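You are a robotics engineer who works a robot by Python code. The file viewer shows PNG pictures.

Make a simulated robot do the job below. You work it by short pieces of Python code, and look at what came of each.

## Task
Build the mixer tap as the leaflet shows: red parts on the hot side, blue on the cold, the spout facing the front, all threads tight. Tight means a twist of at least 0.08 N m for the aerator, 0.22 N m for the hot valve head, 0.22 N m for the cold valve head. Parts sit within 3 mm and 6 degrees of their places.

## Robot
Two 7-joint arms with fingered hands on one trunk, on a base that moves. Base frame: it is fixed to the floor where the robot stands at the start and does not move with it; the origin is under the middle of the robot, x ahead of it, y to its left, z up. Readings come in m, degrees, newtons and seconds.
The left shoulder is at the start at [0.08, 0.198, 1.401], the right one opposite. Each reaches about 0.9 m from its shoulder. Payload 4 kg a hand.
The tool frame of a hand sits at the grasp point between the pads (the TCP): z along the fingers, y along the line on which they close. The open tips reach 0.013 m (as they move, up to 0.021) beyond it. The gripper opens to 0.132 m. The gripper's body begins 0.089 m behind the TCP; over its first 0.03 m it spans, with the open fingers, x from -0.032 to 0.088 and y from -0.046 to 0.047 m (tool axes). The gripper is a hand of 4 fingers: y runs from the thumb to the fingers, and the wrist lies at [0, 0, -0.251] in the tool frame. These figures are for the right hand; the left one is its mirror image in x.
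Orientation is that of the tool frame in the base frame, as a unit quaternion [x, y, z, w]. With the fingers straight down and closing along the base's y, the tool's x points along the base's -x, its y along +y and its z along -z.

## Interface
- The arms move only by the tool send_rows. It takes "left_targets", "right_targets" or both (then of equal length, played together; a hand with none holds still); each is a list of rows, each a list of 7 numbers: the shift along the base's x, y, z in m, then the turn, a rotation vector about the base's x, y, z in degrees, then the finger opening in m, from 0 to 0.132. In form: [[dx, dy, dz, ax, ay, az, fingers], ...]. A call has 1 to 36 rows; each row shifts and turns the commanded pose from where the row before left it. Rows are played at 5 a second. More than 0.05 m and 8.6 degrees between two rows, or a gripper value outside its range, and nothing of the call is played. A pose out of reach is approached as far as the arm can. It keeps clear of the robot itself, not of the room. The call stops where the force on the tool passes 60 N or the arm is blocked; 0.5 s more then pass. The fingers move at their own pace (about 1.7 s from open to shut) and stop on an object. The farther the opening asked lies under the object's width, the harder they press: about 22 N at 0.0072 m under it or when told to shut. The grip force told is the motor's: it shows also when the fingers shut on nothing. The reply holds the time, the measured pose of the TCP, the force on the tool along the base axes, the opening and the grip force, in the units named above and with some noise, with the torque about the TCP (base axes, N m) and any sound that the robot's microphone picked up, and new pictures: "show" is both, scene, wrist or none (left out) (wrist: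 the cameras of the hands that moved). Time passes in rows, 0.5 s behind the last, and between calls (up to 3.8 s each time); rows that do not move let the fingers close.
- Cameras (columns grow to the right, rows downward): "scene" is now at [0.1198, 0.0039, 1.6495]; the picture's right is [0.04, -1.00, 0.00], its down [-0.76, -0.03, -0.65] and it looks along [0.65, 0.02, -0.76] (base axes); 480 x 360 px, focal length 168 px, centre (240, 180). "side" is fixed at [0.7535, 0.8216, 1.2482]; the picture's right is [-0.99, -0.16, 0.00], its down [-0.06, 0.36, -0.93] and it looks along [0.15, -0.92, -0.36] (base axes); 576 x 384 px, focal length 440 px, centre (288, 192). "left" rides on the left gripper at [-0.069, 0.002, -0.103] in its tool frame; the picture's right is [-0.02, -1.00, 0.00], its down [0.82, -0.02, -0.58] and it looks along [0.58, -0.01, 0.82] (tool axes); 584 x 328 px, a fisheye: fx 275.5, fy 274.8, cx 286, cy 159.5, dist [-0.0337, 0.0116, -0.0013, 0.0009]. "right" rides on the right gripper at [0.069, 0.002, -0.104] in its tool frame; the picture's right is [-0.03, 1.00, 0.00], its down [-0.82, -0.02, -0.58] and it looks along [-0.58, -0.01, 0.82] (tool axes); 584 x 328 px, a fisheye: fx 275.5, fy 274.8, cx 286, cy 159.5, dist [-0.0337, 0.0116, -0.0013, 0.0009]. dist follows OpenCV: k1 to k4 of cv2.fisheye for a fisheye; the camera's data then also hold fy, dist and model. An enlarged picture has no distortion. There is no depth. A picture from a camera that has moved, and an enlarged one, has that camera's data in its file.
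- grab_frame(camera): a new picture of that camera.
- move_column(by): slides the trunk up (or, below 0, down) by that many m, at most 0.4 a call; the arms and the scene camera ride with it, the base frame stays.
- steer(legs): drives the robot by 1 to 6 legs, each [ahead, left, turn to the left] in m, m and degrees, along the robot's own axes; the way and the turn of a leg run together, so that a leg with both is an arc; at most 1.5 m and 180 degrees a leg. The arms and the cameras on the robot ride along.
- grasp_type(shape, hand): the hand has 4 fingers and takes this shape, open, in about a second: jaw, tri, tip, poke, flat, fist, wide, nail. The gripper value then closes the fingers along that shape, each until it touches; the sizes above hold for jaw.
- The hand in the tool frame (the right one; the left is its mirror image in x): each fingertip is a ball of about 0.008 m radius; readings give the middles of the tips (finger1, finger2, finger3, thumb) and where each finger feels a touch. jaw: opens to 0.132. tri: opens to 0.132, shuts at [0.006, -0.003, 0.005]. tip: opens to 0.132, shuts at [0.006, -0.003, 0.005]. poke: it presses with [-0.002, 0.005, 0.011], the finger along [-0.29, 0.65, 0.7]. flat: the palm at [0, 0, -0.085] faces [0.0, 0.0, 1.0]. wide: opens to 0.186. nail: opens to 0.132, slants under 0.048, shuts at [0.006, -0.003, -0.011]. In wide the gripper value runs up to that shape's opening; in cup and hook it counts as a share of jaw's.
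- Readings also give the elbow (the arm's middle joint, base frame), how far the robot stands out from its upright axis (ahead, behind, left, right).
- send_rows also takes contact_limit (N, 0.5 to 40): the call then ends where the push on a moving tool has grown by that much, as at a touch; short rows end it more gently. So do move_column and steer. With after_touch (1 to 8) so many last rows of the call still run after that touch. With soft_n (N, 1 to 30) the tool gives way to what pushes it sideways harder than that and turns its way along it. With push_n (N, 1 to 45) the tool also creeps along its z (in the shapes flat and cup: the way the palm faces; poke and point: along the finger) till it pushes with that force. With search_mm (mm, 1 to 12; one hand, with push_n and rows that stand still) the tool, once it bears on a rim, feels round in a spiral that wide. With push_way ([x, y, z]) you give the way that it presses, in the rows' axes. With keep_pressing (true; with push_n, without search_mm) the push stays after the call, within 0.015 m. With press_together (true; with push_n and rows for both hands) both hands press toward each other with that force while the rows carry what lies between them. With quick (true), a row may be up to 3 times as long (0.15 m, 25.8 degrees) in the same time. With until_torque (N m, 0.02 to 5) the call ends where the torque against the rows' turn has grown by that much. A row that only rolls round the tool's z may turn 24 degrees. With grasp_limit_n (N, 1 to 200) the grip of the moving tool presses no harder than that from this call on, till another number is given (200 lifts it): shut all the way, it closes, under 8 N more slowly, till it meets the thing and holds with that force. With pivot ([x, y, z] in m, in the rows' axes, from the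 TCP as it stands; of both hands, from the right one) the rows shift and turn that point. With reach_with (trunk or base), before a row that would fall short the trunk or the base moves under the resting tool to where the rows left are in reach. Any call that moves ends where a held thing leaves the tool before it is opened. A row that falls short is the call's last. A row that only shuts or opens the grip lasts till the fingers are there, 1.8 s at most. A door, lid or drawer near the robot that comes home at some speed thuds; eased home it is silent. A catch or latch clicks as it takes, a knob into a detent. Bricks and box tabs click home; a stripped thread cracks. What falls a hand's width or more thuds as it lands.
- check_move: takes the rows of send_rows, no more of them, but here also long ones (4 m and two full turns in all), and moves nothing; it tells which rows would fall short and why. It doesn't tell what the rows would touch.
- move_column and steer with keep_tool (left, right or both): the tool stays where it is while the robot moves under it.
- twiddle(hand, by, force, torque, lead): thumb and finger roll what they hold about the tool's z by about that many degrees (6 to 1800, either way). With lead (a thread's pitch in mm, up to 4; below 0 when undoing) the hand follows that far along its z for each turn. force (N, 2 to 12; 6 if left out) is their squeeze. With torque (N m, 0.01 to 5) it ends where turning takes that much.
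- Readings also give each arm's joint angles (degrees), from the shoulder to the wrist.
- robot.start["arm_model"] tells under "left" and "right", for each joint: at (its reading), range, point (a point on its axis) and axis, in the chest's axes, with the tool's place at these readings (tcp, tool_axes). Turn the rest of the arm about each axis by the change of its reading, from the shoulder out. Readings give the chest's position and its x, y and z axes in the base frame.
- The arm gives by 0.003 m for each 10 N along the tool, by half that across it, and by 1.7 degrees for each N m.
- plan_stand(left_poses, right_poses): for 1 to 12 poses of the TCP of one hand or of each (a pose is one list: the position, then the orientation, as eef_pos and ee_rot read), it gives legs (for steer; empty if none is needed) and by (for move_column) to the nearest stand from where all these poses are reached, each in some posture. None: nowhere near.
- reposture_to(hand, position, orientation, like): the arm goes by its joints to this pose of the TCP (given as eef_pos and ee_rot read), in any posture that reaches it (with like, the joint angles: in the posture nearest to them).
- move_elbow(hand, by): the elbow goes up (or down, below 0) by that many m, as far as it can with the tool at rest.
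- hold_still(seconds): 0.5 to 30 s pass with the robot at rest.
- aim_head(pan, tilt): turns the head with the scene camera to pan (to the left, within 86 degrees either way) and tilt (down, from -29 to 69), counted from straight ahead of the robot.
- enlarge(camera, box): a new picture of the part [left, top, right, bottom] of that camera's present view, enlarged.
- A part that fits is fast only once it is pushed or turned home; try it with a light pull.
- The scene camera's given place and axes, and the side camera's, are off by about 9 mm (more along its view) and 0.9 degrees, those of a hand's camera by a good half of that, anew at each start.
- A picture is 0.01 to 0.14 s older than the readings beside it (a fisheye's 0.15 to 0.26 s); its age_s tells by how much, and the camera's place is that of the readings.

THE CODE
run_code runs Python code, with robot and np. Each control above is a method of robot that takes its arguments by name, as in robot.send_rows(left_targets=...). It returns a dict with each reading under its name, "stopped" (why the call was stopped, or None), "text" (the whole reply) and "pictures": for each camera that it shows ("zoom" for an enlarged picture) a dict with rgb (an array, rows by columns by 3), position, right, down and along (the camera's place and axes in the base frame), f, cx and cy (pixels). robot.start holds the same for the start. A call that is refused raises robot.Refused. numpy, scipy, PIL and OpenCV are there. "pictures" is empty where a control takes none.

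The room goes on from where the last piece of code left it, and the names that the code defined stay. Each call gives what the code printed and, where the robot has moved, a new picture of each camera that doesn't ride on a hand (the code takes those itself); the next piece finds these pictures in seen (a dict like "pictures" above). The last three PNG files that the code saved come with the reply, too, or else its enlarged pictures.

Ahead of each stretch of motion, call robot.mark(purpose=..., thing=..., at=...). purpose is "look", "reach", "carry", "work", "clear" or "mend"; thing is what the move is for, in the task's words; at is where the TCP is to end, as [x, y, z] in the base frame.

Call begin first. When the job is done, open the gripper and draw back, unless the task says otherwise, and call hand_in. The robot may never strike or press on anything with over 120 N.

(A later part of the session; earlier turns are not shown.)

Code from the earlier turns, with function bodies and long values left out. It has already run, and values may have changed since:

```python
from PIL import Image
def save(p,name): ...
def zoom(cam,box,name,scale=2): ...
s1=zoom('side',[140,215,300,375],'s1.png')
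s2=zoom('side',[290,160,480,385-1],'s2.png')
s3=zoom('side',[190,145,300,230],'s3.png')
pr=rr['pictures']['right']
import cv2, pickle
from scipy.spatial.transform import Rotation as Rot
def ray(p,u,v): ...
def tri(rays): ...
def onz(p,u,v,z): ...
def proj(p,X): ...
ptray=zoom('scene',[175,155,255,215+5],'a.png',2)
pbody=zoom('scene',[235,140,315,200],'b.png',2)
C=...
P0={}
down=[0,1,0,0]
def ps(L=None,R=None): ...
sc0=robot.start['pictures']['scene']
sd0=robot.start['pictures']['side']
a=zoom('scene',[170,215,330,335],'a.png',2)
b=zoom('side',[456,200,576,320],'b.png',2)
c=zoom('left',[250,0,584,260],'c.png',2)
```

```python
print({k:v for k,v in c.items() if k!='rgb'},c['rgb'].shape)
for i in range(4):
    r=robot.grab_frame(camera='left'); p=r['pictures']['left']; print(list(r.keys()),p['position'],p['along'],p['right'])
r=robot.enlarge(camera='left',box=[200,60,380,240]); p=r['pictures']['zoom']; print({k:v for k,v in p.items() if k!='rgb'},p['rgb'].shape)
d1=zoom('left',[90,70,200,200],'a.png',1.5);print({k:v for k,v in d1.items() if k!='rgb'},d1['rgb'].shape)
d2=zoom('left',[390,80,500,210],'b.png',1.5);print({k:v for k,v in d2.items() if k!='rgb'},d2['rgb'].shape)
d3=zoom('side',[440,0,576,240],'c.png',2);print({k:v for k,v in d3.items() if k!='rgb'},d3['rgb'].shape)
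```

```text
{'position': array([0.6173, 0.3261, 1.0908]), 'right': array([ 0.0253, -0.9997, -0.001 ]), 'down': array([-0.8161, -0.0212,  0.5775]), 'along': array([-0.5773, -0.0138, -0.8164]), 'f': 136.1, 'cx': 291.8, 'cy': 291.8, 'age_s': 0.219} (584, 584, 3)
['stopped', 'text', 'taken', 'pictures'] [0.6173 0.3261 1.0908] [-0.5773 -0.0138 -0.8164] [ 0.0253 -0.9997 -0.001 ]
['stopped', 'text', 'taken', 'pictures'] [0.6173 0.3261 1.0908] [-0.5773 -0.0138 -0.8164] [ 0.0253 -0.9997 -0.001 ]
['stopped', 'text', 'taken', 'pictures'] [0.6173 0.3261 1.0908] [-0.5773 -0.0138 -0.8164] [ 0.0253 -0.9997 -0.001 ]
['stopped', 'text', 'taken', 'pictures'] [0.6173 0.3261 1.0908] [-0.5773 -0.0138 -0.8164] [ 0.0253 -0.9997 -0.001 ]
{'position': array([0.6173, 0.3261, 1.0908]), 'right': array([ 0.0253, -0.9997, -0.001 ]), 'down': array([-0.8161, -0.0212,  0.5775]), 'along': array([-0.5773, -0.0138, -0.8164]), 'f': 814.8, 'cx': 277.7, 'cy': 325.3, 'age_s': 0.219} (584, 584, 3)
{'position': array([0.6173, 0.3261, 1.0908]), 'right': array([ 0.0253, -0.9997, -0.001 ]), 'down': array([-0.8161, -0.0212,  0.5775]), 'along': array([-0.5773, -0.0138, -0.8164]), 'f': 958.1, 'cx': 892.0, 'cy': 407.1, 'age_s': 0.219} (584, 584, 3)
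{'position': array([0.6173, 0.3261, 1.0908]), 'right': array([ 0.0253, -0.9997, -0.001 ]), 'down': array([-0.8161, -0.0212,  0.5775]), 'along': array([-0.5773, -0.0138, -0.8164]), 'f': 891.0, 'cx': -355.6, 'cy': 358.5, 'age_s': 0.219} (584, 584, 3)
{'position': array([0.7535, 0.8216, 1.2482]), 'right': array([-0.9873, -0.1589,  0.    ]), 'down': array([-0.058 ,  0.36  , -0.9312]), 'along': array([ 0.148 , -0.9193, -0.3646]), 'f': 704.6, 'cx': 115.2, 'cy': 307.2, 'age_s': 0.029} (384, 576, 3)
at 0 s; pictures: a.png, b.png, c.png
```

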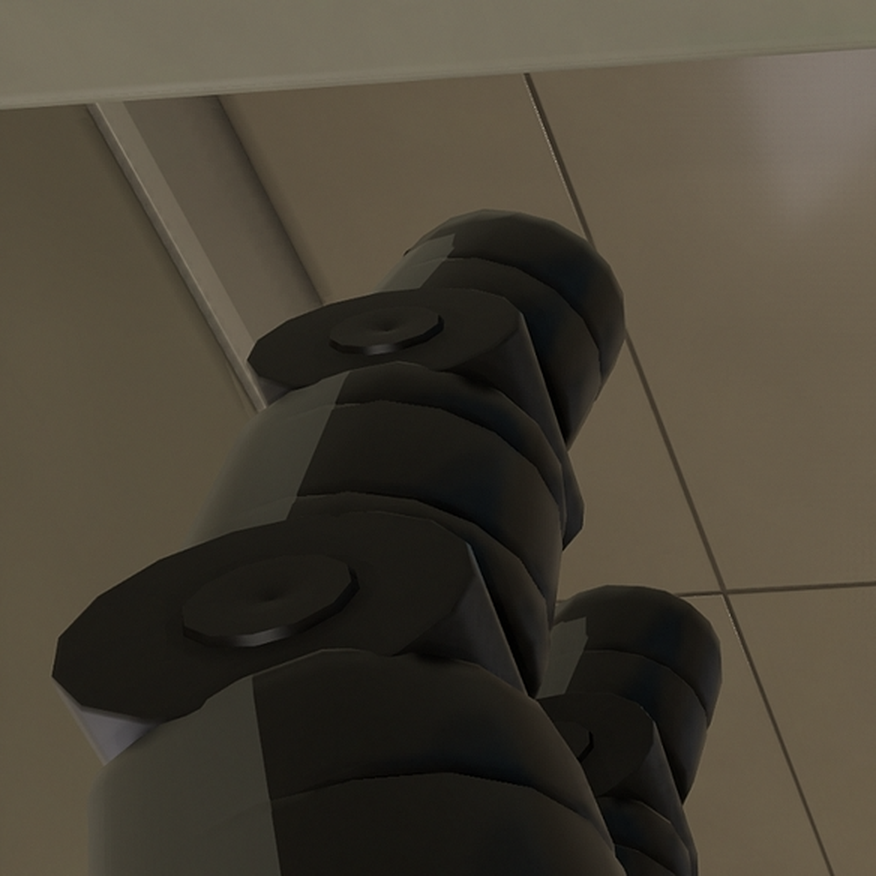

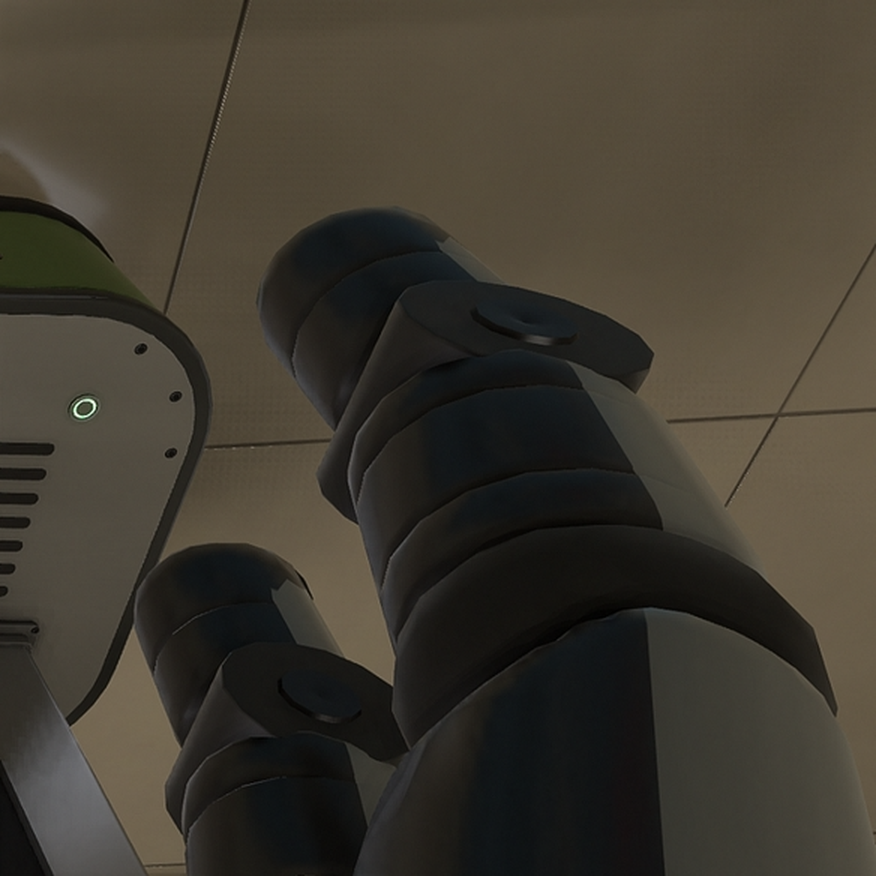

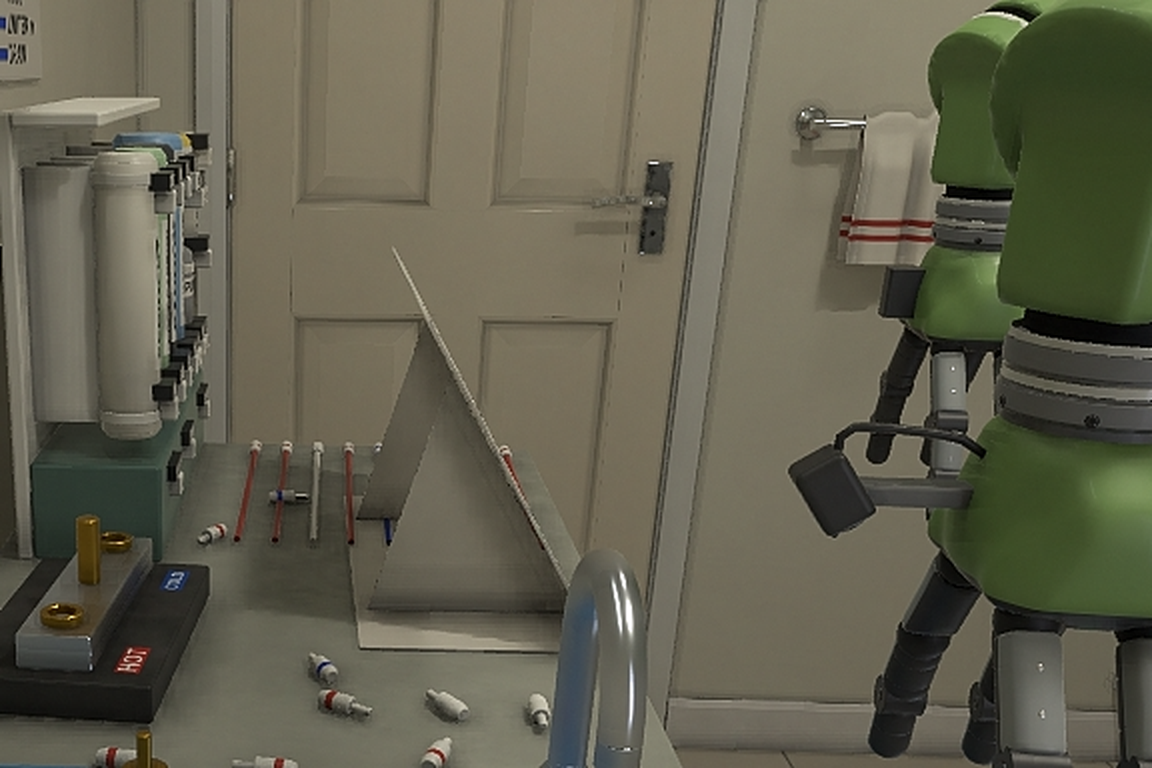

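```python
from scipy.optimize import least_squares
def meta(p): return {k:v for k,v in p.items() if k!='rgb'}
CAL={n:np.zeros(6) for n in ('scene','side','left','right')}
def Rm(p):
    M=np.stack([p['right'],p['down'],p['along']],1).astype(float)
    U,_,Vt=np.linalg.svd(M); return U@Vt
def fix(p,cam,cal=None):
    x=CAL[cam] if cal is None else cal
    M=Rm(p); q=dict(p)
    q['position']=np.array(p['position'])+M@x[:3]
    M2=M@Rot.from_rotvec(x[3:]).as_matrix()
    q['right'],q['down'],q['along']=M2[:,0],M2[:,1],M2[:,2]
    return q
OBS=[]  # (point name, cam, meta, u, v, sigma_px)
KNOWN={} # name:(X,sigma)
def obs(name,cam,p,u,v,sc=2,sig=1.0): OBS.append((name,cam,meta(p),u/sc,v/sc,sig))
for k,v in C.items():
    if k in ('spoutbase','spouttip','postbase'): continue
    obs(k,'scene',*v[0],sig=0.8); obs(k,'side',*v[1],sig=1.0)
S0=robot.start
def tips(st,h):
    R=Rot.from_quat(st[h+'_ee_rot']); return np.array(st[h+'_eef_pos'])+R.apply(np.array(st[h+'_fingertips']))
tl=tips(S0,'left'); tr=tips(S0,'right'); print(tl,tr)
for i in range(4): KNOWN['tl%d'%i]=(tl[i],0.001); KNOWN['tr%d'%i]=(tr[i],0.001)
obs('tl0','left',d1,520,312,1.5,5);obs('tl1','left',d1,648,657,1.5,5);obs('tl3','left',d2,357,305,1.5,5);obs('tl2','left',d2,210,615,1.5,5)
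obs('tl3','scene',ptray,197,532,2,1.5);obs('tl2','scene',ptray,173,607,2,1.5)
obs('tr1','scene',a,549,87,2,1);obs('tr0','scene',a,551,138,2,1)
obs('tl3','side',b,626,200,2,3);obs('tl2','side',b,808,212,2,3);obs('tl0','side',b,870,622,2,5);obs('tl1','side',b,1116,645,2,5)
obs('tr2','side',d3,878,452,2,1.5)
for n,u,v in [('washer',724,214),('seatB',671,334),('capB',779,399),('fibB',1015,68)]: obs(n,'left',c,u,v,2,0.8)
obs('led','left',d2,84,408,1.5,1);obs('led','scene',a,533,691,2,0.5)
obs('scr1','left',d2,140,349,1.5,1);obs('scr1','scene',a,557,632,2,0.5)
obs('scr2','left',d2,176,397,1.5,1);obs('scr2','scene',a,595,681,2,0.5)
obs('estop','left',c,638,556,2,0.5);obs('estop','scene',a,287,675,2,1)
PTS=dict(P0)
def ba(verbose=True):
    names=sorted(set(o[0] for o in OBS)); cams=list(CAL)
    X0=[]
    for n in names:
        if n in KNOWN: X0.append(KNOWN[n][0])
        else:
            rs=[ray(fix(o[2],o[1]),o[3],o[4]) for o in OBS if o[0]==n]
            X0.append(tri(rs)[0] if len(rs)>1 else PTS.get(n,rs[0][0]+rs[0][1]*0.3))
    idx={n:i for i,n in enumerate(names)}
    Ms=np.array([Rm(o[2]) for o in OBS]); Os=np.array([o[2]['position'] for o in OBS])
    ci=np.array([cams.index(o[1]) for o in OBS]); pi=np.array([idx[o[0]] for o in OBS])
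    xy=[]
    for o in OBS:
        d=Rm(o[2]).T@ray(o[2],o[3],o[4])[1]; xy.append(d[:2]/d[2])
    xy=np.array(xy); w=np.array([o[2]['f']/o[5] for o in OBS])
    kn=[n for n in names if n in KNOWN]
    sp=np.concatenate([np.array([.006,.006,.010,.012,.012,.012])*(1 if cn in('scene','side') else .55) for cn in cams])
    def f(x):
        cal=x[:24].reshape(4,6); X=x[24:].reshape(-1,3)
        Rc=Rot.from_rotvec(cal[:,3:]).as_matrix()
        v=np.einsum('nji,nj->ni',Ms,X[pi]-Os)-cal[ci,:3]
        v=np.einsum('nji,nj->ni',Rc[ci],v)
        r=((v[:,:2]/v[:,2:])-xy)*w[:,None]
        return np.concatenate([r.ravel(),x[:24]/sp]+[(X[idx[n]]-KNOWN[n][0])/KNOWN[n][1] for n in kn])
    x0=np.concatenate([CAL[cn] for cn in cams]+X0)
    s=least_squares(f,x0,loss='soft_l1',f_scale=2.0,x_scale=0.001)
    cov=np.linalg.pinv(s.jac.T@s.jac); sd=np.sqrt(np.diag(cov))
    for i,cn in enumerate(cams):
        CAL[cn]=s.x[6*i:6*i+6].copy()
        if verbose: print(cn,np.round(CAL[cn][:3]*1000,1),np.round(np.degrees(CAL[cn][3:]),2),'sd',np.round(sd[6*i:6*i+3]*1000,1),np.round(np.degrees(sd[6*i+3:6*i+6]),2))
    for n in names: PTS[n]=s.x[24+3*idx[n]:27+3*idx[n]].copy()
    r=f(s.x)[:2*len(OBS)].reshape(-1,2)
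    if verbose:
        print('rms',np.sqrt((r**2).mean()))
        for j,(o,e) in enumerate(zip(OBS,r)):
            if np.abs(e).max()>2.5: print('  big',j,o[0],o[1],np.round(e,1))
    return {n:sd[24+3*idx[n]:27+3*idx[n]] for n in names}
sd=ba()
for n in PTS:
    if n in sd: print(n,PTS[n],np.round(sd[n]*1000,1))
```

```text
[[0.5657 0.3996 0.98  ]
 [0.5292 0.3992 0.9803]
 [0.5293 0.2512 0.9806]
 [0.566  0.2512 0.9808]] [[ 0.4139 -0.08    0.9804]
 [ 0.4499 -0.0797  0.9807]
 [ 0.4501 -0.2282  0.981 ]
 [ 0.4145 -0.2274  0.9811]]
scene [ 2.8 -2.4 15.4] [ 1.16  0.13 -0.51] sd [4.  4.1 3.2] [0.3  0.28 0.15]
side [ 0.1 -2.8  4.8] [-0.46  0.04 -0.04] sd [3.3 2.3 3.3] [0.21 0.2  0.29]
left [-6.2  1.1 -0.8] [-0.19 -0.12  0.11] sd [1.  0.9 1. ] [0.31 0.23 0.22]
right [-0.  0.  0.] [-0.  0. -0.] sd [3.3 3.3 5.5] [0.38 0.38 0.38]
rms 0.27206024503315235
shroudA [0.9538 0.2731 0.8515] [2.5 1.9 2.9]
shroudB [0.8566 0.1638 0.8514] [2.  1.7 2.4]
headR [0.9843 0.1969 0.867 ] [2.7 2.  3. ]
headB [0.9263 0.0721 0.8664] [2.4 2.  2.8]
handleB [1.0353 0.1289 0.8256] [3.  2.3 3.5]
capR [0.9827 0.0905 0.814 ] [2.7 2.3 3.3]
bushA [0.9122 0.3298 0.8197] [2.4 1.9 2.9]
aer [0.8453 0.3082 0.8215] [2.  1.7 2.5]
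jumpA [0.8805 0.2579 0.8302] [2.1 1.8 2.6]
jumpB [0.8155 0.2523 0.8308] [1.8 1.6 2.3]
seatA [0.8513 0.2121 0.8191] [2.  1.7 2.5]
seatB [0.652  0.2689 0.8195] [1.2 1.2 1.7]
washer [0.7104 0.2442 0.8113] [1.4 1.3 1.9]
handleR [0.7688 0.1673 0.8266] [1.7 1.5 2.2]
oringA [0.85   0.0476 0.8058] [2.1 2.  2.7]
bushB [0.7732 0.0347 0.8189] [1.9 1.8 2.4]
capB [0.6143 0.167  0.8142] [1.3 1.2 1.6]
fibA [1.0303 0.2886 0.8049] [3.1 2.2 3.6]
fibB [0.7662 0.0987 0.8051] [1.7 1.6 2.2]
hot [ 1.0288 -0.1144  0.8664] [3.  2.8 3.5]
cold [ 1.0304 -0.2855  0.8656] [3.4 3.6 3.9]
post [ 1.03   -0.1996  0.9102] [3.2 3.  3.6]
plateFL [ 0.9525 -0.0686  0.8305] [2.6 2.5 3.2]
plateBL [ 1.1027 -0.0694  0.8284] [3.5 3.  4. ]
plateFLb [ 0.9538 -0.0719  0.8014] [2.6 2.6 3.3]
estop [0.1409 0.1292 0.2481] [ 4.6  3.3 11.2]
led [ 0.1394 -0.1263  0.2444] [ 4.7  3.5 10. ]
scr1 [ 0.1873 -0.1532  0.2426] [4.6 3.7 9.9]
scr2 [ 0.1498 -0.1908  0.2436] [ 4.8  3.9 10.2]
tl0 [0.5658 0.3997 0.9799] [0.7 0.8 0.8]
tl1 [0.5292 0.3988 0.9796] [0.8 0.8 0.9]
tl2 [0.5295 0.2515 0.981 ] [0.7 0.8 0.8]
tl3 [0.5658 0.2511 0.9812] [0.7 0.7 0.8]
tr0 [ 0.4137 -0.08    0.9803] [0.9 0.9 1. ]
tr1 [ 0.4498 -0.0799  0.9807] [0.9 0.9 1. ]
tr2 [ 0.4502 -0.2282  0.981 ] [1. 1. 1.]
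at 0 s; pictures: none, as the robot has not moved
```

```python
A=fix(a,'scene'); SC=fix(sc0,'scene'); SD=fix(sd0,'side')
print('base outline')
for u,v in [(186,715),(200,655),(245,598),(305,573),(420,578),(520,585),(575,612),(612,660),(628,715)]: print(onz(A,u/2,v/2,0.245))
print('bench front top',[onz(SC,u/3,v/3,0.80) for u,v in [(357,677),(750,664),(1198,643)]])
print(onz(fix(c,'left'),276/2,491/2,0.80), onz(fix(c,'left'),1085/2,437/2,0.80))
print('bench back',[onz(SC,u/3,v/3,0.80) for u,v in [(500,467),(750,462)]], onz(fix(pbody,'scene'),50,94,0.8), onz(fix(pbody,'scene'),370,87,0.8))
PR=fix(pr,'right')
# lower shelves
print('mid shelf tri corner',tri([ray(A,360/2,157/2),ray(PR,757/2,177/2)]))
print('low tray corner',tri([ray(A,347/2,277/2),ray(PR,714/2,93/2)]))
print('yellow corner',tri([ray(A,296/2,181/2),ray(PR,810/2,156/2)]))
for z in (0.15,0.2,0.25): print('low shelf edge',z,onz(A,10,150,z),onz(A,230,140,z))
for z in (0.45,0.5,0.55): print('mid shelf edge',z,onz(A,10,104,z),onz(A,230,96,z))
# leaflet
print('leaf top-left',tri([ray(fix(pbody,'scene'),686/2,278/2),ray(fix(d3,'side'),393/2,246/2)]))
print('leaf foot', onz(fix(d3,'side'),359/2,648/2,0.80), onz(fix(d3,'side'),560/2,651/2,0.80), onz(SC,1085/3,636/3,0.8))
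print('tray corners',[onz(fix(ptray,'scene'),u/2,v/2,0.812) for u,v in [(226,50),(742,40),(777,665),(93,678)]])
for u,v in [(560,150),(960,150),(408,265),(885,260)]:
    o,d=ray(SC,u/3,v/3); print('on wall',o+d*(1.13-o[0])/d[0])
o,d=ray(SC,200,65); print('shelf front',[o+d*(z-o[2])/d[2] for z in (1.42,1.45,1.47)])
e=zoom('side',[130,0,330,134],'a.png',2)
g=zoom('scene',[20,0,400,130],'b.png',2)
```

```text
base outline
[0.1062 0.228  0.245 ]
[0.1529 0.2225 0.245 ]
[0.2013 0.1827 0.245 ]
[0.2254 0.1205 0.245 ]
[ 0.2264 -0.0055  0.245 ]
[ 0.225  -0.1147  0.245 ]
[ 0.2046 -0.1732  0.245 ]
[ 0.167  -0.2097  0.245 ]
[ 0.125  -0.2224  0.245 ]
bench front top [array([0.5239, 0.6616, 0.8   ]), array([ 0.582 , -0.0414,  0.8   ]), array([ 0.6655, -0.8963,  0.8   ])]
[0.5218 0.6575 0.8   ] [ 0.5908 -0.1441  0.8   ]
bench back [array([1.1086, 0.6001, 0.8   ]), array([ 1.1616, -0.0402,  0.8   ])] [1.1388 0.0113 0.8   ] [ 1.1743 -0.4048  0.8   ]
mid shelf tri corner (array([0.6113, 0.0849, 0.4296]), [np.float64(0.002996798807125802), np.float64(0.002996798807125691)])
low tray corner (array([0.5758, 0.1124, 0.0663]), [np.float64(0.005805337614716799), np.float64(0.005805337614717034)])
yellow corner (array([0.5781, 0.1586, 0.4292]), [np.float64(0.00391584034000294), np.float64(0.003915840340002922)])
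low shelf edge 0.15 [0.5085 0.5511 0.15  ] [ 0.5604 -0.0477  0.15  ]
low shelf edge 0.2 [0.4958 0.5326 0.2   ] [ 0.546 -0.046  0.2  ]
low shelf edge 0.25 [0.4832 0.5142 0.25  ] [ 0.5316 -0.0444  0.25  ]
mid shelf edge 0.45 [0.5294 0.4704 0.45  ] [ 0.5703 -0.0363  0.45  ]
mid shelf edge 0.5 [0.5126 0.4507 0.5   ] [ 0.5519 -0.0347  0.5   ]
mid shelf edge 0.55 [0.4959 0.431  0.55  ] [ 0.5334 -0.0331  0.55  ]
leaf top-left (array([ 0.7853, -0.2397,  1.0944]), [np.float64(0.028969194006490392), np.float64(0.028969194006490225)])
leaf foot [ 0.8173 -0.2344  0.8   ] [ 0.6572 -0.2543  0.8   ] [ 0.6711 -0.6861  0.8   ]
tray corners [array([1.0609, 0.3898, 0.812 ]), array([1.0887, 0.0452, 0.812 ]), array([0.6122, 0.005 , 0.812 ]), array([0.589 , 0.3462, 0.812 ])]
on wall [1.13   0.3    1.4535]
on wall [ 1.13   -0.3351  1.4634]
on wall [1.13   0.6314 1.2735]
on wall [ 1.13   -0.2585  1.3021]
shelf front [array([1.0203, 0.2187, 1.42  ]), array([0.8988, 0.189 , 1.45  ]), array([0.8178, 0.1692, 1.47  ])]
at 0 s; pictures: a.png, b.png
```

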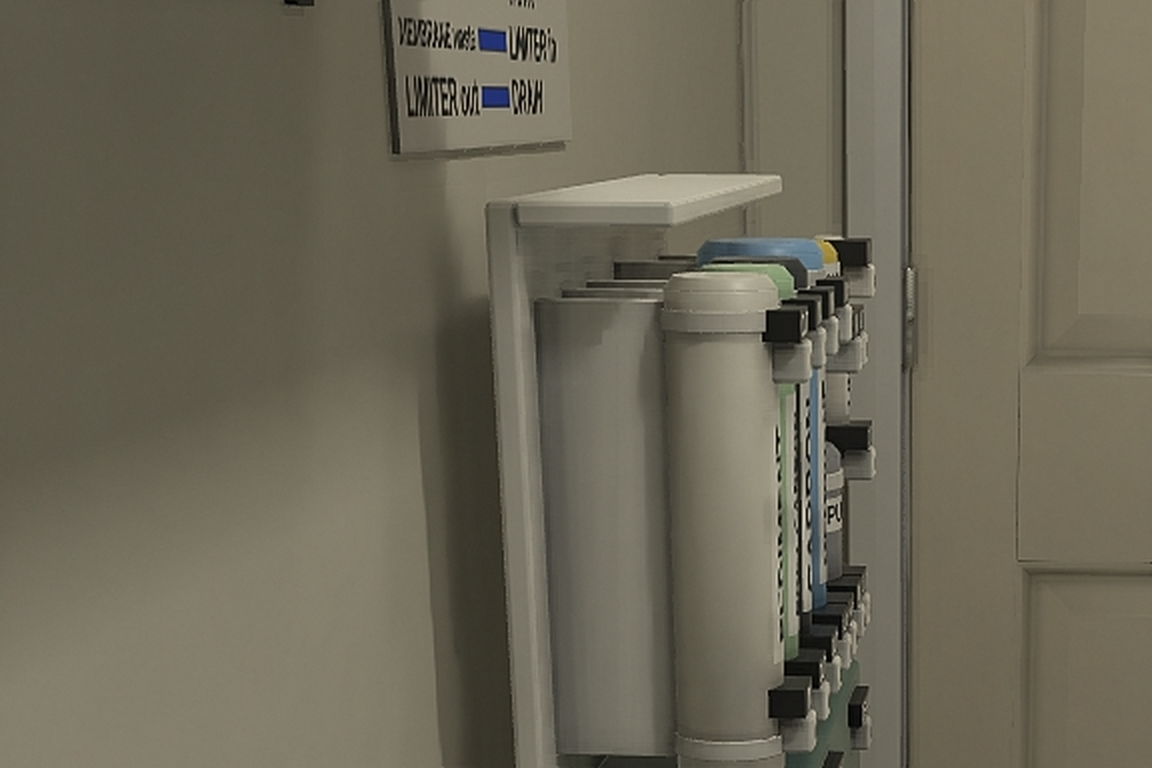

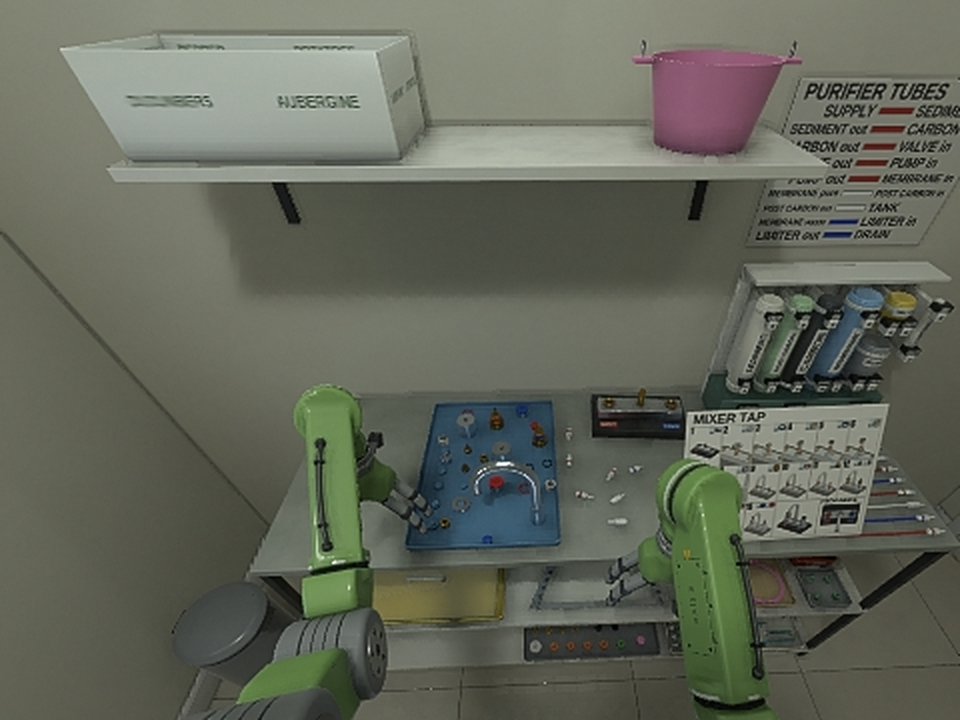

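```python
AM=robot.start['arm_model']
def fk(h,q,chest=None):
    m=AM[h]; T=np.eye(4); pts=[]; axs=[]
    for i in range(7):
        p=np.array(m['point'][i]); ax=np.array(m['axis'][i]); ax=ax/np.linalg.norm(ax)
        pts.append(T[:3,:3]@p+T[:3,3]); axs.append(T[:3,:3]@ax)
        R=Rot.from_rotvec(ax*np.radians(q[i]-m['at'][i])).as_matrix()
        M=np.eye(4);M[:3,:3]=R;M[:3,3]=p-R@p; T=T@M
    tcp=T[:3,:3]@np.array(m['tcp'])+T[:3,3]; Rt=T[:3,:3]@np.array(m['tool_axes']).T
    pts=np.array(pts); axs=np.array(axs)
    if chest is not None:
        cp,cR=chest; pts=pts@cR.T+cp; tcp=cR@tcp+cp; Rt=cR@Rt; axs=axs@cR.T
    return tcp,Rt,pts,axs
def chest_of(x,y,hd,z):
    R=Rot.from_euler('z',hd,degrees=True).as_matrix(); return np.array([x,y,z])+R@np.array([0.003,0,0]),R
RD=Rot.from_quat([0,1,0,0])
def Ryaw(yaw): return Rot.from_euler('z',yaw,degrees=True)*RD
def ik(h,pos,R,chest,q0,j4=None):
    rg=np.array(AM[h]['range']); q0=np.clip(q0,rg[:,0]+.01,rg[:,1]-.01)
    def f(q):
        t,Rt,_,_=fk(h,q,chest)
        return np.concatenate([(t-pos)*1000,Rot.from_matrix(Rt@R.as_matrix().T).as_rotvec()*300,(q-q0)*0.003,[(q[3]-j4)*0.02 if j4 is not None else 0]])
    s=least_squares(f,q0,bounds=(rg[:,0],rg[:,1])); r=f(s.x)
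    return s.x,np.linalg.norm(r[:3]),np.linalg.norm(r[3:6])/300*57.3
print(fk('left',S0['left_joint angles'],(np.array(S0['chest position']),np.array(S0['chest axes']).T))[0])
PT=fix(ptray,'scene'); S2=fix(s2,'side'); S1=fix(s1,'side'); S3=fix(s3,'side')
print('spout top',tri([ray(PT,535/2,322/2),ray(S2,640/2,65/2)]))
print('spout tip',tri([ray(PT,414/2,446/2),ray(S2,657/2,287/2)]))
print('spout base',tri([ray(PT,679/2,563/2),ray(S2,595/2,359/2)]))
print('oringB',tri([ray(PT,640/2,329/2),ray(S1,996/2,245/2)]))
print('bracket',tri([ray(fix(g,'scene'),694/2,220/2),ray(fix(e,'side'),297/2,5/2)]))
print('poster corner',tri([ray(fix(g,'scene'),748/2,246/2),ray(fix(e,'side'),398/2,153/2)]))
print('purifier top corner',tri([ray(fix(g,'scene'),757/2,281/2),ray(fix(e,'side'),670/2,204/2)]))
ch=chest_of(0.296,-0.10,-45,1.36)
q=np.array(S0['left_joint angles'])
for yaw in range(0,-361,-30):
    q,e1,e2=ik('left',np.array([1.03,-0.2,0.9]),Ryaw(yaw),ch,q,j4=20); print(yaw,np.round(q),round(e1,1),round(e2,1))
q=np.array(S0['left_joint angles'])
for yaw in range(0,200,30):
    q,e1,e2=ik('left',np.array([0.71,0.244,0.82]),Ryaw(yaw),ch,q,j4=20); print(yaw,np.round(q),round(e1,1),round(e2,1))
```

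```text
[0.5444 0.3239 0.9887]
spout top (array([0.6739, 0.1193, 1.0007]), [np.float64(0.0009849111065594236), np.float64(0.000984911106559748)])
spout tip (array([0.6635, 0.1834, 0.9167]), [np.float64(0.0007249482277991043), np.float64(0.0007249482277989979)])
spout base (array([0.6756, 0.0592, 0.8039]), [np.float64(0.00010270483249463676), np.float64(0.00010270483249468487)])
oringB (array([0.8331, 0.0933, 0.8069]), [np.float64(0.0010651766466430752), np.float64(0.0010651766466431597)])
bracket (array([ 1.1865, -0.2721,  1.281 ]), [np.float64(5.002397992023444e-06), np.float64(5.0023979919501505e-06)])
poster corner (array([ 1.2001, -0.4179,  1.221 ]), [np.float64(0.0008920448234901908), np.float64(0.0008920448234902306)])
purifier top corner (array([ 1.0654, -0.4102,  1.1994]), [np.float64(0.001069434624300159), np.float64(0.0010694346243002876)])
0 [  26.   34.   33.   23.   35. -109.  144.] 0.0 0.0
-30 [  26.   34.   34.   20.   34. -108.  113.] 0.0 0.0
-60 [  26.   34.   34.   20.   34. -108.   83.] 0.0 0.0
-90 [  26.   34.   34.   20.   34. -108.   53.] 0.0 0.0
-120 [  26.   34.   34.   20.   34. -108.   23.] 0.0 0.0
-150 [  26.   34.   34.   20.   34. -108.   -7.] 0.0 0.0
-180 [  26.   34.   34.   20.   34. -108.  -37.] 0.0 0.0
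-210 [  26.   34.   34.   20.   34. -108.  -67.] 0.0 0.0
-240 [  26.   34.   34.   20.   34. -108.  -97.] 0.0 0.0
-270 [  26.   34.   34.   20.   34. -108. -127.] 0.0 0.0
-300 [  26.   34.   34.   20.   34. -108. -157.] 0.0 0.0
-330 [  25.   48.  -12.   66.   46. -129. -172.] 17.8 2.4
-360 [  25.   44.  -12.   82.   74. -164. -172.] 80.7 5.7
0 [ 95. -41.  95.  25.  28. -95.  68.] 0.0 0.0
30 [ 95. -41.  95.  25.  28. -95.  98.] 0.0 0.0
60 [ 95. -41.  95.  25.  28. -95. 128.] 0.0 0.0
90 [ 95. -41.  95.  25.  28. -95. 158.] 0.0 0.0
120 [103. -41.  95.  22.  31. -88. 172.] 27.7 7.2
150 [107. -36.  95.   2.  33. -64. 172.] 73.7 21.2
180 [107. -49.  95.   2.  48. -32. 172.] 109.9 32.8
at 0 s; pictures: none, as the robot has not moved
```

```python
ST=dict(S0)
def upd(r,show=True):
    global ST
    for k,v in r.items():
        if k not in('pictures',): ST[k]=v
    if show: rep(r)
    return r
def yawof(st=None):
    st=st or ST; R=Rot.from_quat(st['left_ee_rot']).as_matrix(); return np.degrees(np.arctan2(-R[1,0],-R[0,0]))
def rep(r):
    R=Rot.from_quat(ST['left_ee_rot']).as_matrix()
    print('t',ST['time_s'],'stop',r.get('stopped'),'pos',ST['left_eef_pos'],'yaw %.1f'%yawof(),'z',np.round(R[:,2],3),'F',ST['left_force'],'T',ST['left_torque'],'w',ST['left_gripper_width'],'gf',ST['left_grip_force'])
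    print('   q',ST['left_joint angles'],'elbow',ST['left_elbow'],'chest z',ST['chest position'][2])
    extra=[l for l in r['text'].split('\n') if not l.startswith(('time_s','left_eef','left_ee_rot','left_force:','left_torque','left_gripper','left_grip_f','left_shape','left_fingertips','left_joint','left_elbow','right_','trunk travel','robot x','stands out','chest ','head pan'))]
    if extra: print('   ',' | '.join(extra))
robot.mark(purpose='reach',thing='chrome washer for the spout',at=[0.71,0.244,0.81])
r=upd(robot.grasp_type(shape='nail',hand='left')); print(ST['left_fingertips'])
def arc(dx,dy,th):
    t=np.radians(th); s=np.sin(t)/t; cc=(1-np.cos(t))/t
    return list(np.linalg.solve([[s,-cc],[cc,s]],[dx,dy]))+[th]
leg=arc(0.114,-0.075,-45); print(leg)
r=upd(robot.steer(legs=[[float(x) for x in leg]],keep_tool='left')); print(r['text'])
p=robot.grab_frame(camera='left')['pictures']['left']
Image.fromarray(p['rgb']).resize((1168,656),Image.LANCZOS).save('hl.png')
```

```text
t 0.9 stop None pos [0.548, 0.3247, 0.9851] yaw 0.1 z [ 0.  0. -1.] F [0.3, 0.2, -0.4] T [0.01, 0.0, 0.04] w 0.132 gf 0.0
   q [15.2, 26.6, 5.5, 85.9, 73.5, -163.2, 148.3] elbow [0.2658, 0.2509, 1.1255] chest z 1.4022
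[[-0.0181, 0.0744, 0.0052], [0.0184, 0.074, 0.0049], [0.0185, -0.074, 0.0046], [-0.0182, -0.074, 0.0044]]
[np.float64(0.1375312083098156), np.float64(-0.026336763358984445), -45]
t 7.8 stop None pos [0.5449, 0.3256, 0.9865] yaw -0.3 z [-0.    -0.004 -1.   ] F [-0.3, 0.1, 0.1] T [-0.03, -0.01, 0.0] w 0.132 gf 0.0
   q [98.5, -10.0, 50.2, 77.1, 72.2, -161.5, 108.3] elbow [0.3728, 0.0932, 1.1292] chest z 1.4009
time_s: 7.8
left_eef_pos: [0.5449, 0.3256, 0.9865]
left_ee_rot: [0.003, 1.0, -0.002, 0.0]
left_force: [-0.3, 0.1, 0.1]
left_torque: [-0.03, -0.01, 0.0]
left_gripper_width: 0.132
left_grip_force: 0.0
left_shape: nail
left_fingertips: [[-0.0181, 0.0744, 0.0052], [0.0184, 0.074, 0.0049], [0.0185, -0.074, 0.0046], [-0.0182, -0.074, 0.0044]]
left_joint angles: [98.5, -10.0, 50.2, 77.1, 72.2, -161.5, 108.3]
left_elbow: [0.3728, 0.0932, 1.1292]
right_eef_pos: [0.3077, -0.4876, 0.9869]
right_ee_rot: [0.383, 0.924, -0.001, -0.001]
right_force: [-0.3, -0.1, 0.7]
right_torque: [0.02, 0.01, 0.01]
right_gripper_width: 0.1319
right_grip_force: 0.0
right_shape: jaw
right_fingertips: [[0.0181, 0.0734, 0.0056], [-0.0179, 0.0737, 0.0053], [-0.0181, -0.0748, 0.005], [0.0175, -0.074, 0.0049]]
right_joint angles: [-7.0, -22.5, 59.5, 79.7, 110.3, 159.0, 27.4]
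right_elbow: [0.0828, -0.3102, 1.1325]
trunk travel left (down, up): [-0.811, 0.029]
robot x, y, heading: [0.1117, -0.0732, -45.0]
stands out: [0.491, 0.275, 0.666, 0.275]
chest position: [0.1143, -0.0726, 1.4009]
chest axes: [[0.7058, -0.7084, -0.0003], [0.7084, 0.7058, -0.0012], [0.001, 0.0006, 1.0]]
head pan, tilt: [2.1, 49.1]
at 8 s; pictures: scene, side, hl.png
```

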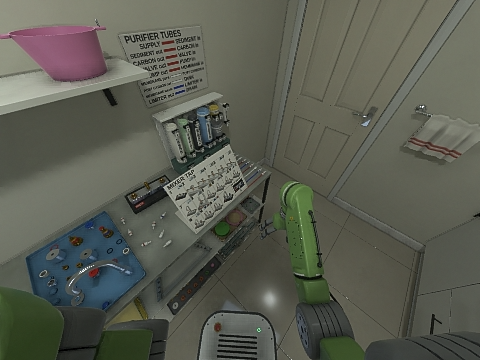

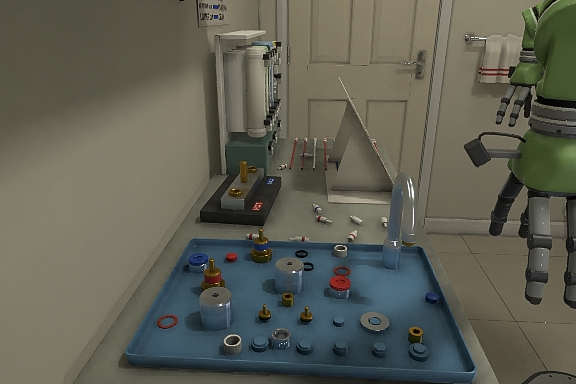

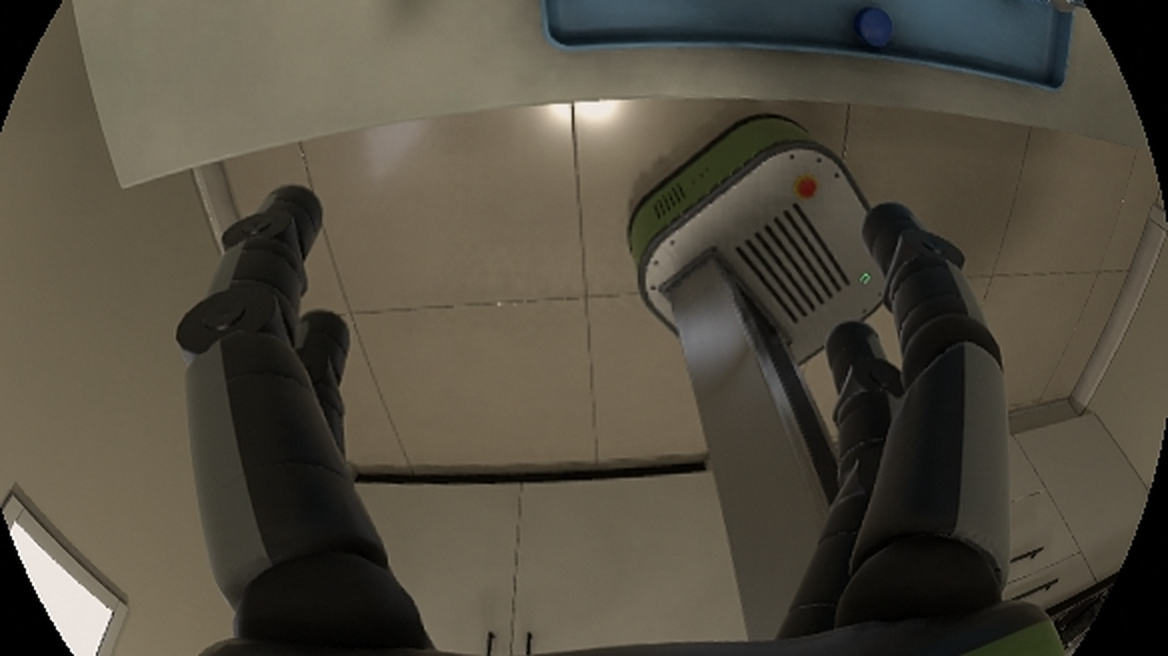

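```python
l1=zoom('scene',[170,180,215,214],'l1.png')
l2=zoom('scene',[180,195,225,229],'l2.png')
l3=zoom('scene',[160,140,250,235],'l3.png')
```

```text
at 8 s; pictures: l1.png, l2.png, l3.png
```

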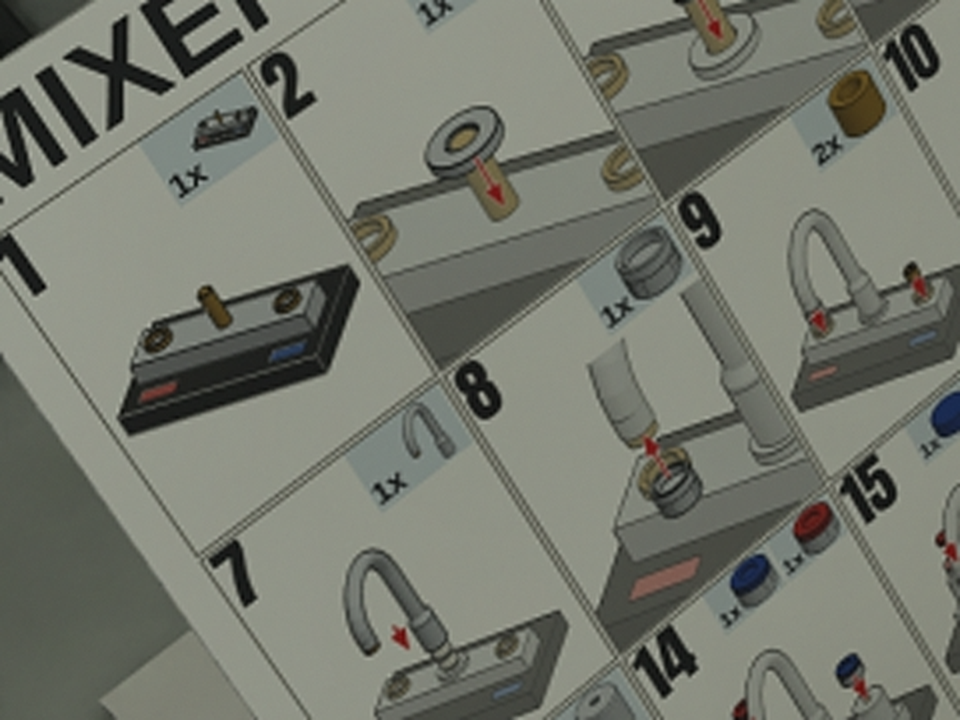

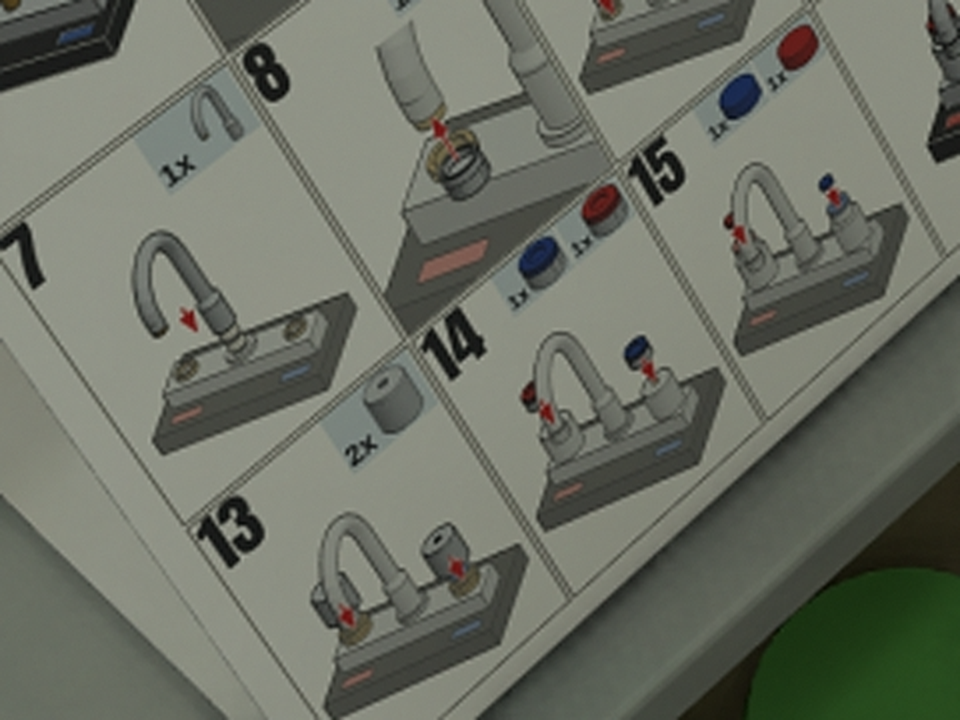

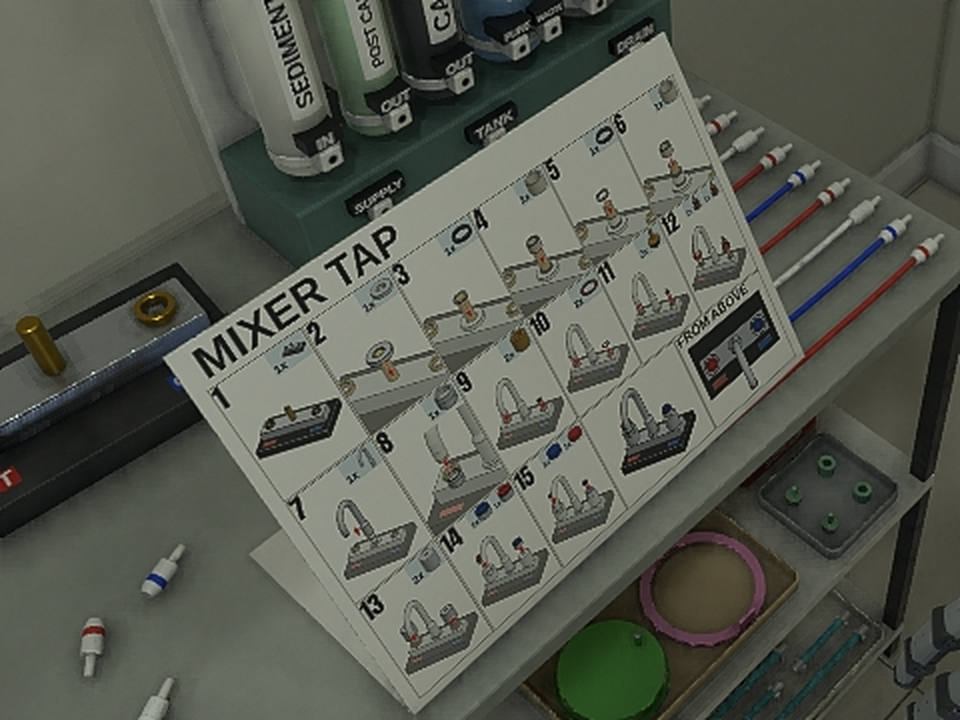

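```python
print('leaf corner',tri([ray(fix(l3,'scene'),163/2,355/2),ray(fix(pbody,'scene'),686/2,278/2)]))
print('leaf bottom corner',onz(fix(l3,'scene'),417/2,712/2,0.802),onz(fix(l3,'scene'),250/2,553/2,0.802))
t2=zoom('scene',[25,205,150,320],'a.png',2.5)
b2=zoom('scene',[115,165,195,225],'b.png',2)
```

```text
leaf corner (array([ 0.7718, -0.2386,  1.0708]), [np.float64(0.0023985086415371005), np.float64(0.0023985086415371213)])
leaf bottom corner [ 0.6288 -0.2578  0.802 ] [ 0.8193 -0.2342  0.802 ]
at 8 s; pictures: a.png, b.png
```

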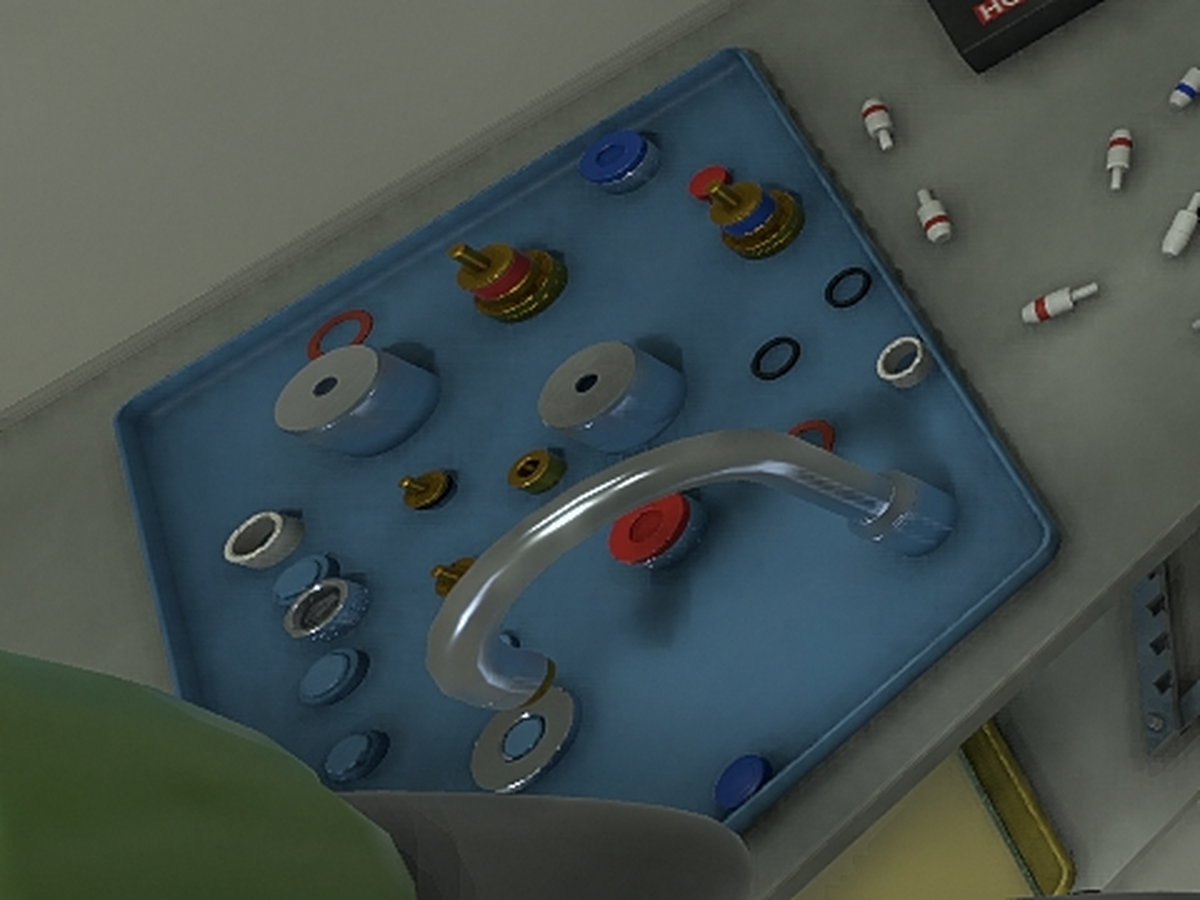

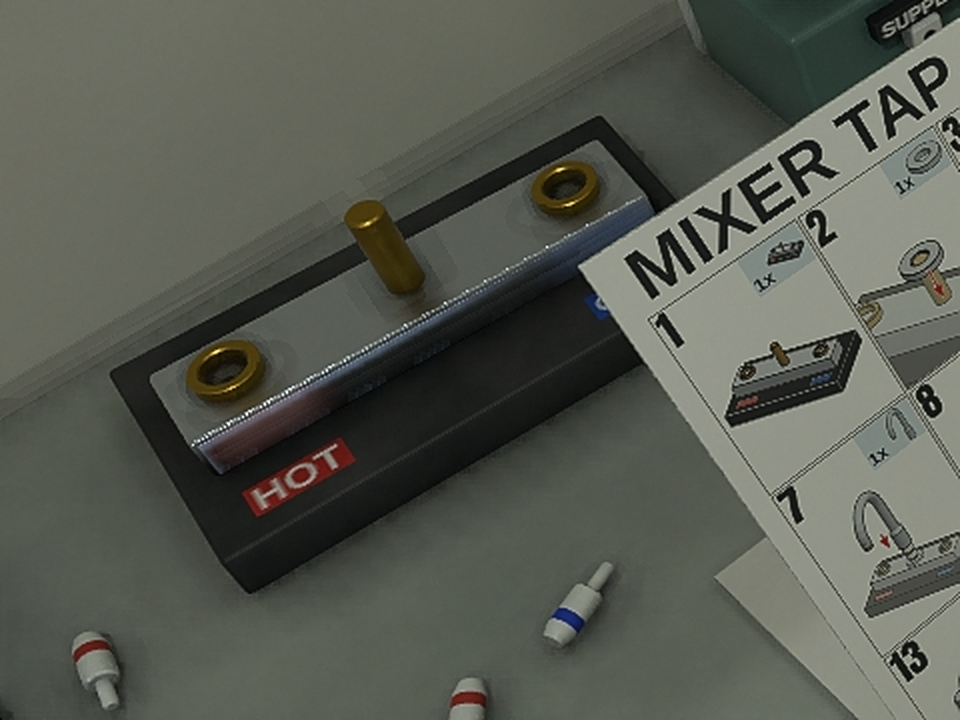

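```python
for n,u,v in [('shroudA',325,385),('shroudB',587,383),('headR',458,251),('headB',714,186),('handleB',613,155),('bushA',254,538),('aer',315,606),('seatA',531,468),('washer',523,737),('handleR',648,525),('oringA',848,287),('bushB',900,358),('oringB',776,358),('jumpA',405,484)]: obs(n,'scene',t2,u,v,2.5,0.8)
obs('oringB','scene',ptray,640,329,2,1.2);obs('oringB','side',s1,996,245,2,1.2)
for n,u,v in [('hot',224,367),('cold',565,185),('post',365,213),('plateBL',110,371),('plateFL',228,561),('plateFLb',248,592)]: obs(n,'scene',b2,u,v,2,0.8)
sd=ba()
d=np.array([0.290-0.1125,-0.10+0.073]); leg=Rot.from_euler('z',45,degrees=True).apply([d[0],d[1],0]); print(leg)
r=upd(robot.steer(legs=[[float(leg[0]),float(leg[1]),0]])); print(ST['robot x, y, heading'])
robot.mark(purpose='look',thing='tray and tap body',at=ST['left_eef_pos'])
r=upd(robot.aim_head(pan=45,tilt=52))
p=robot.grab_frame(camera='left')['pictures']['left']
Image.fromarray(p['rgb']).resize((1168,656),Image.LANCZOS).save('hl.png')
```

```text
scene [ 2.7 -0.5 16.5] [ 1.32  0.1  -0.65] sd [1.7 1.8 1.4] [0.12 0.12 0.07]
side [ 2.6 -1.4  5.8] [-0.29 -0.1   0.09] sd [2.9 1.9 2.6] [0.16 0.16 0.21]
left [-6.7  1.2 -0.7] [-0.13  0.07  0.15] sd [0.9 0.8 1. ] [0.26 0.15 0.21]
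right [0. 0. 0.] [ 0. -0. -0.] sd [3.3 3.3 5.5] [0.38 0.38 0.38]
rms 0.4547436666429087
  big 44 plateFL scene [3.  0.5]
[0.1446 0.1064 0.    ]
t 9.9 stop None pos [0.7236, 0.2997, 0.9849] yaw -0.3 z [-0.002 -0.002 -1.   ] F [-0.4, 1.2, 0.2] T [-0.01, 0.0, 0.0] w 0.132 gf 0.0
   q [98.5, -10.0, 50.3, 77.1, 72.2, -161.6, 108.3] elbow [0.5491, 0.0672, 1.129] chest z 1.4016
[0.289, -0.0994, -45.2]
t 11.4 stop None pos [0.723, 0.2989, 0.9868] yaw -0.2 z [-0.    -0.002 -1.   ] F [0.8, 0.3, 0.2] T [0.0, 0.03, 0.01] w 0.132 gf 0.1
   q [98.5, -10.0, 50.2, 77.1, 72.2, -161.5, 108.3] elbow [0.5491, 0.0672, 1.129] chest z 1.4007
at 11 s; pictures: scene, side, hl.png
```

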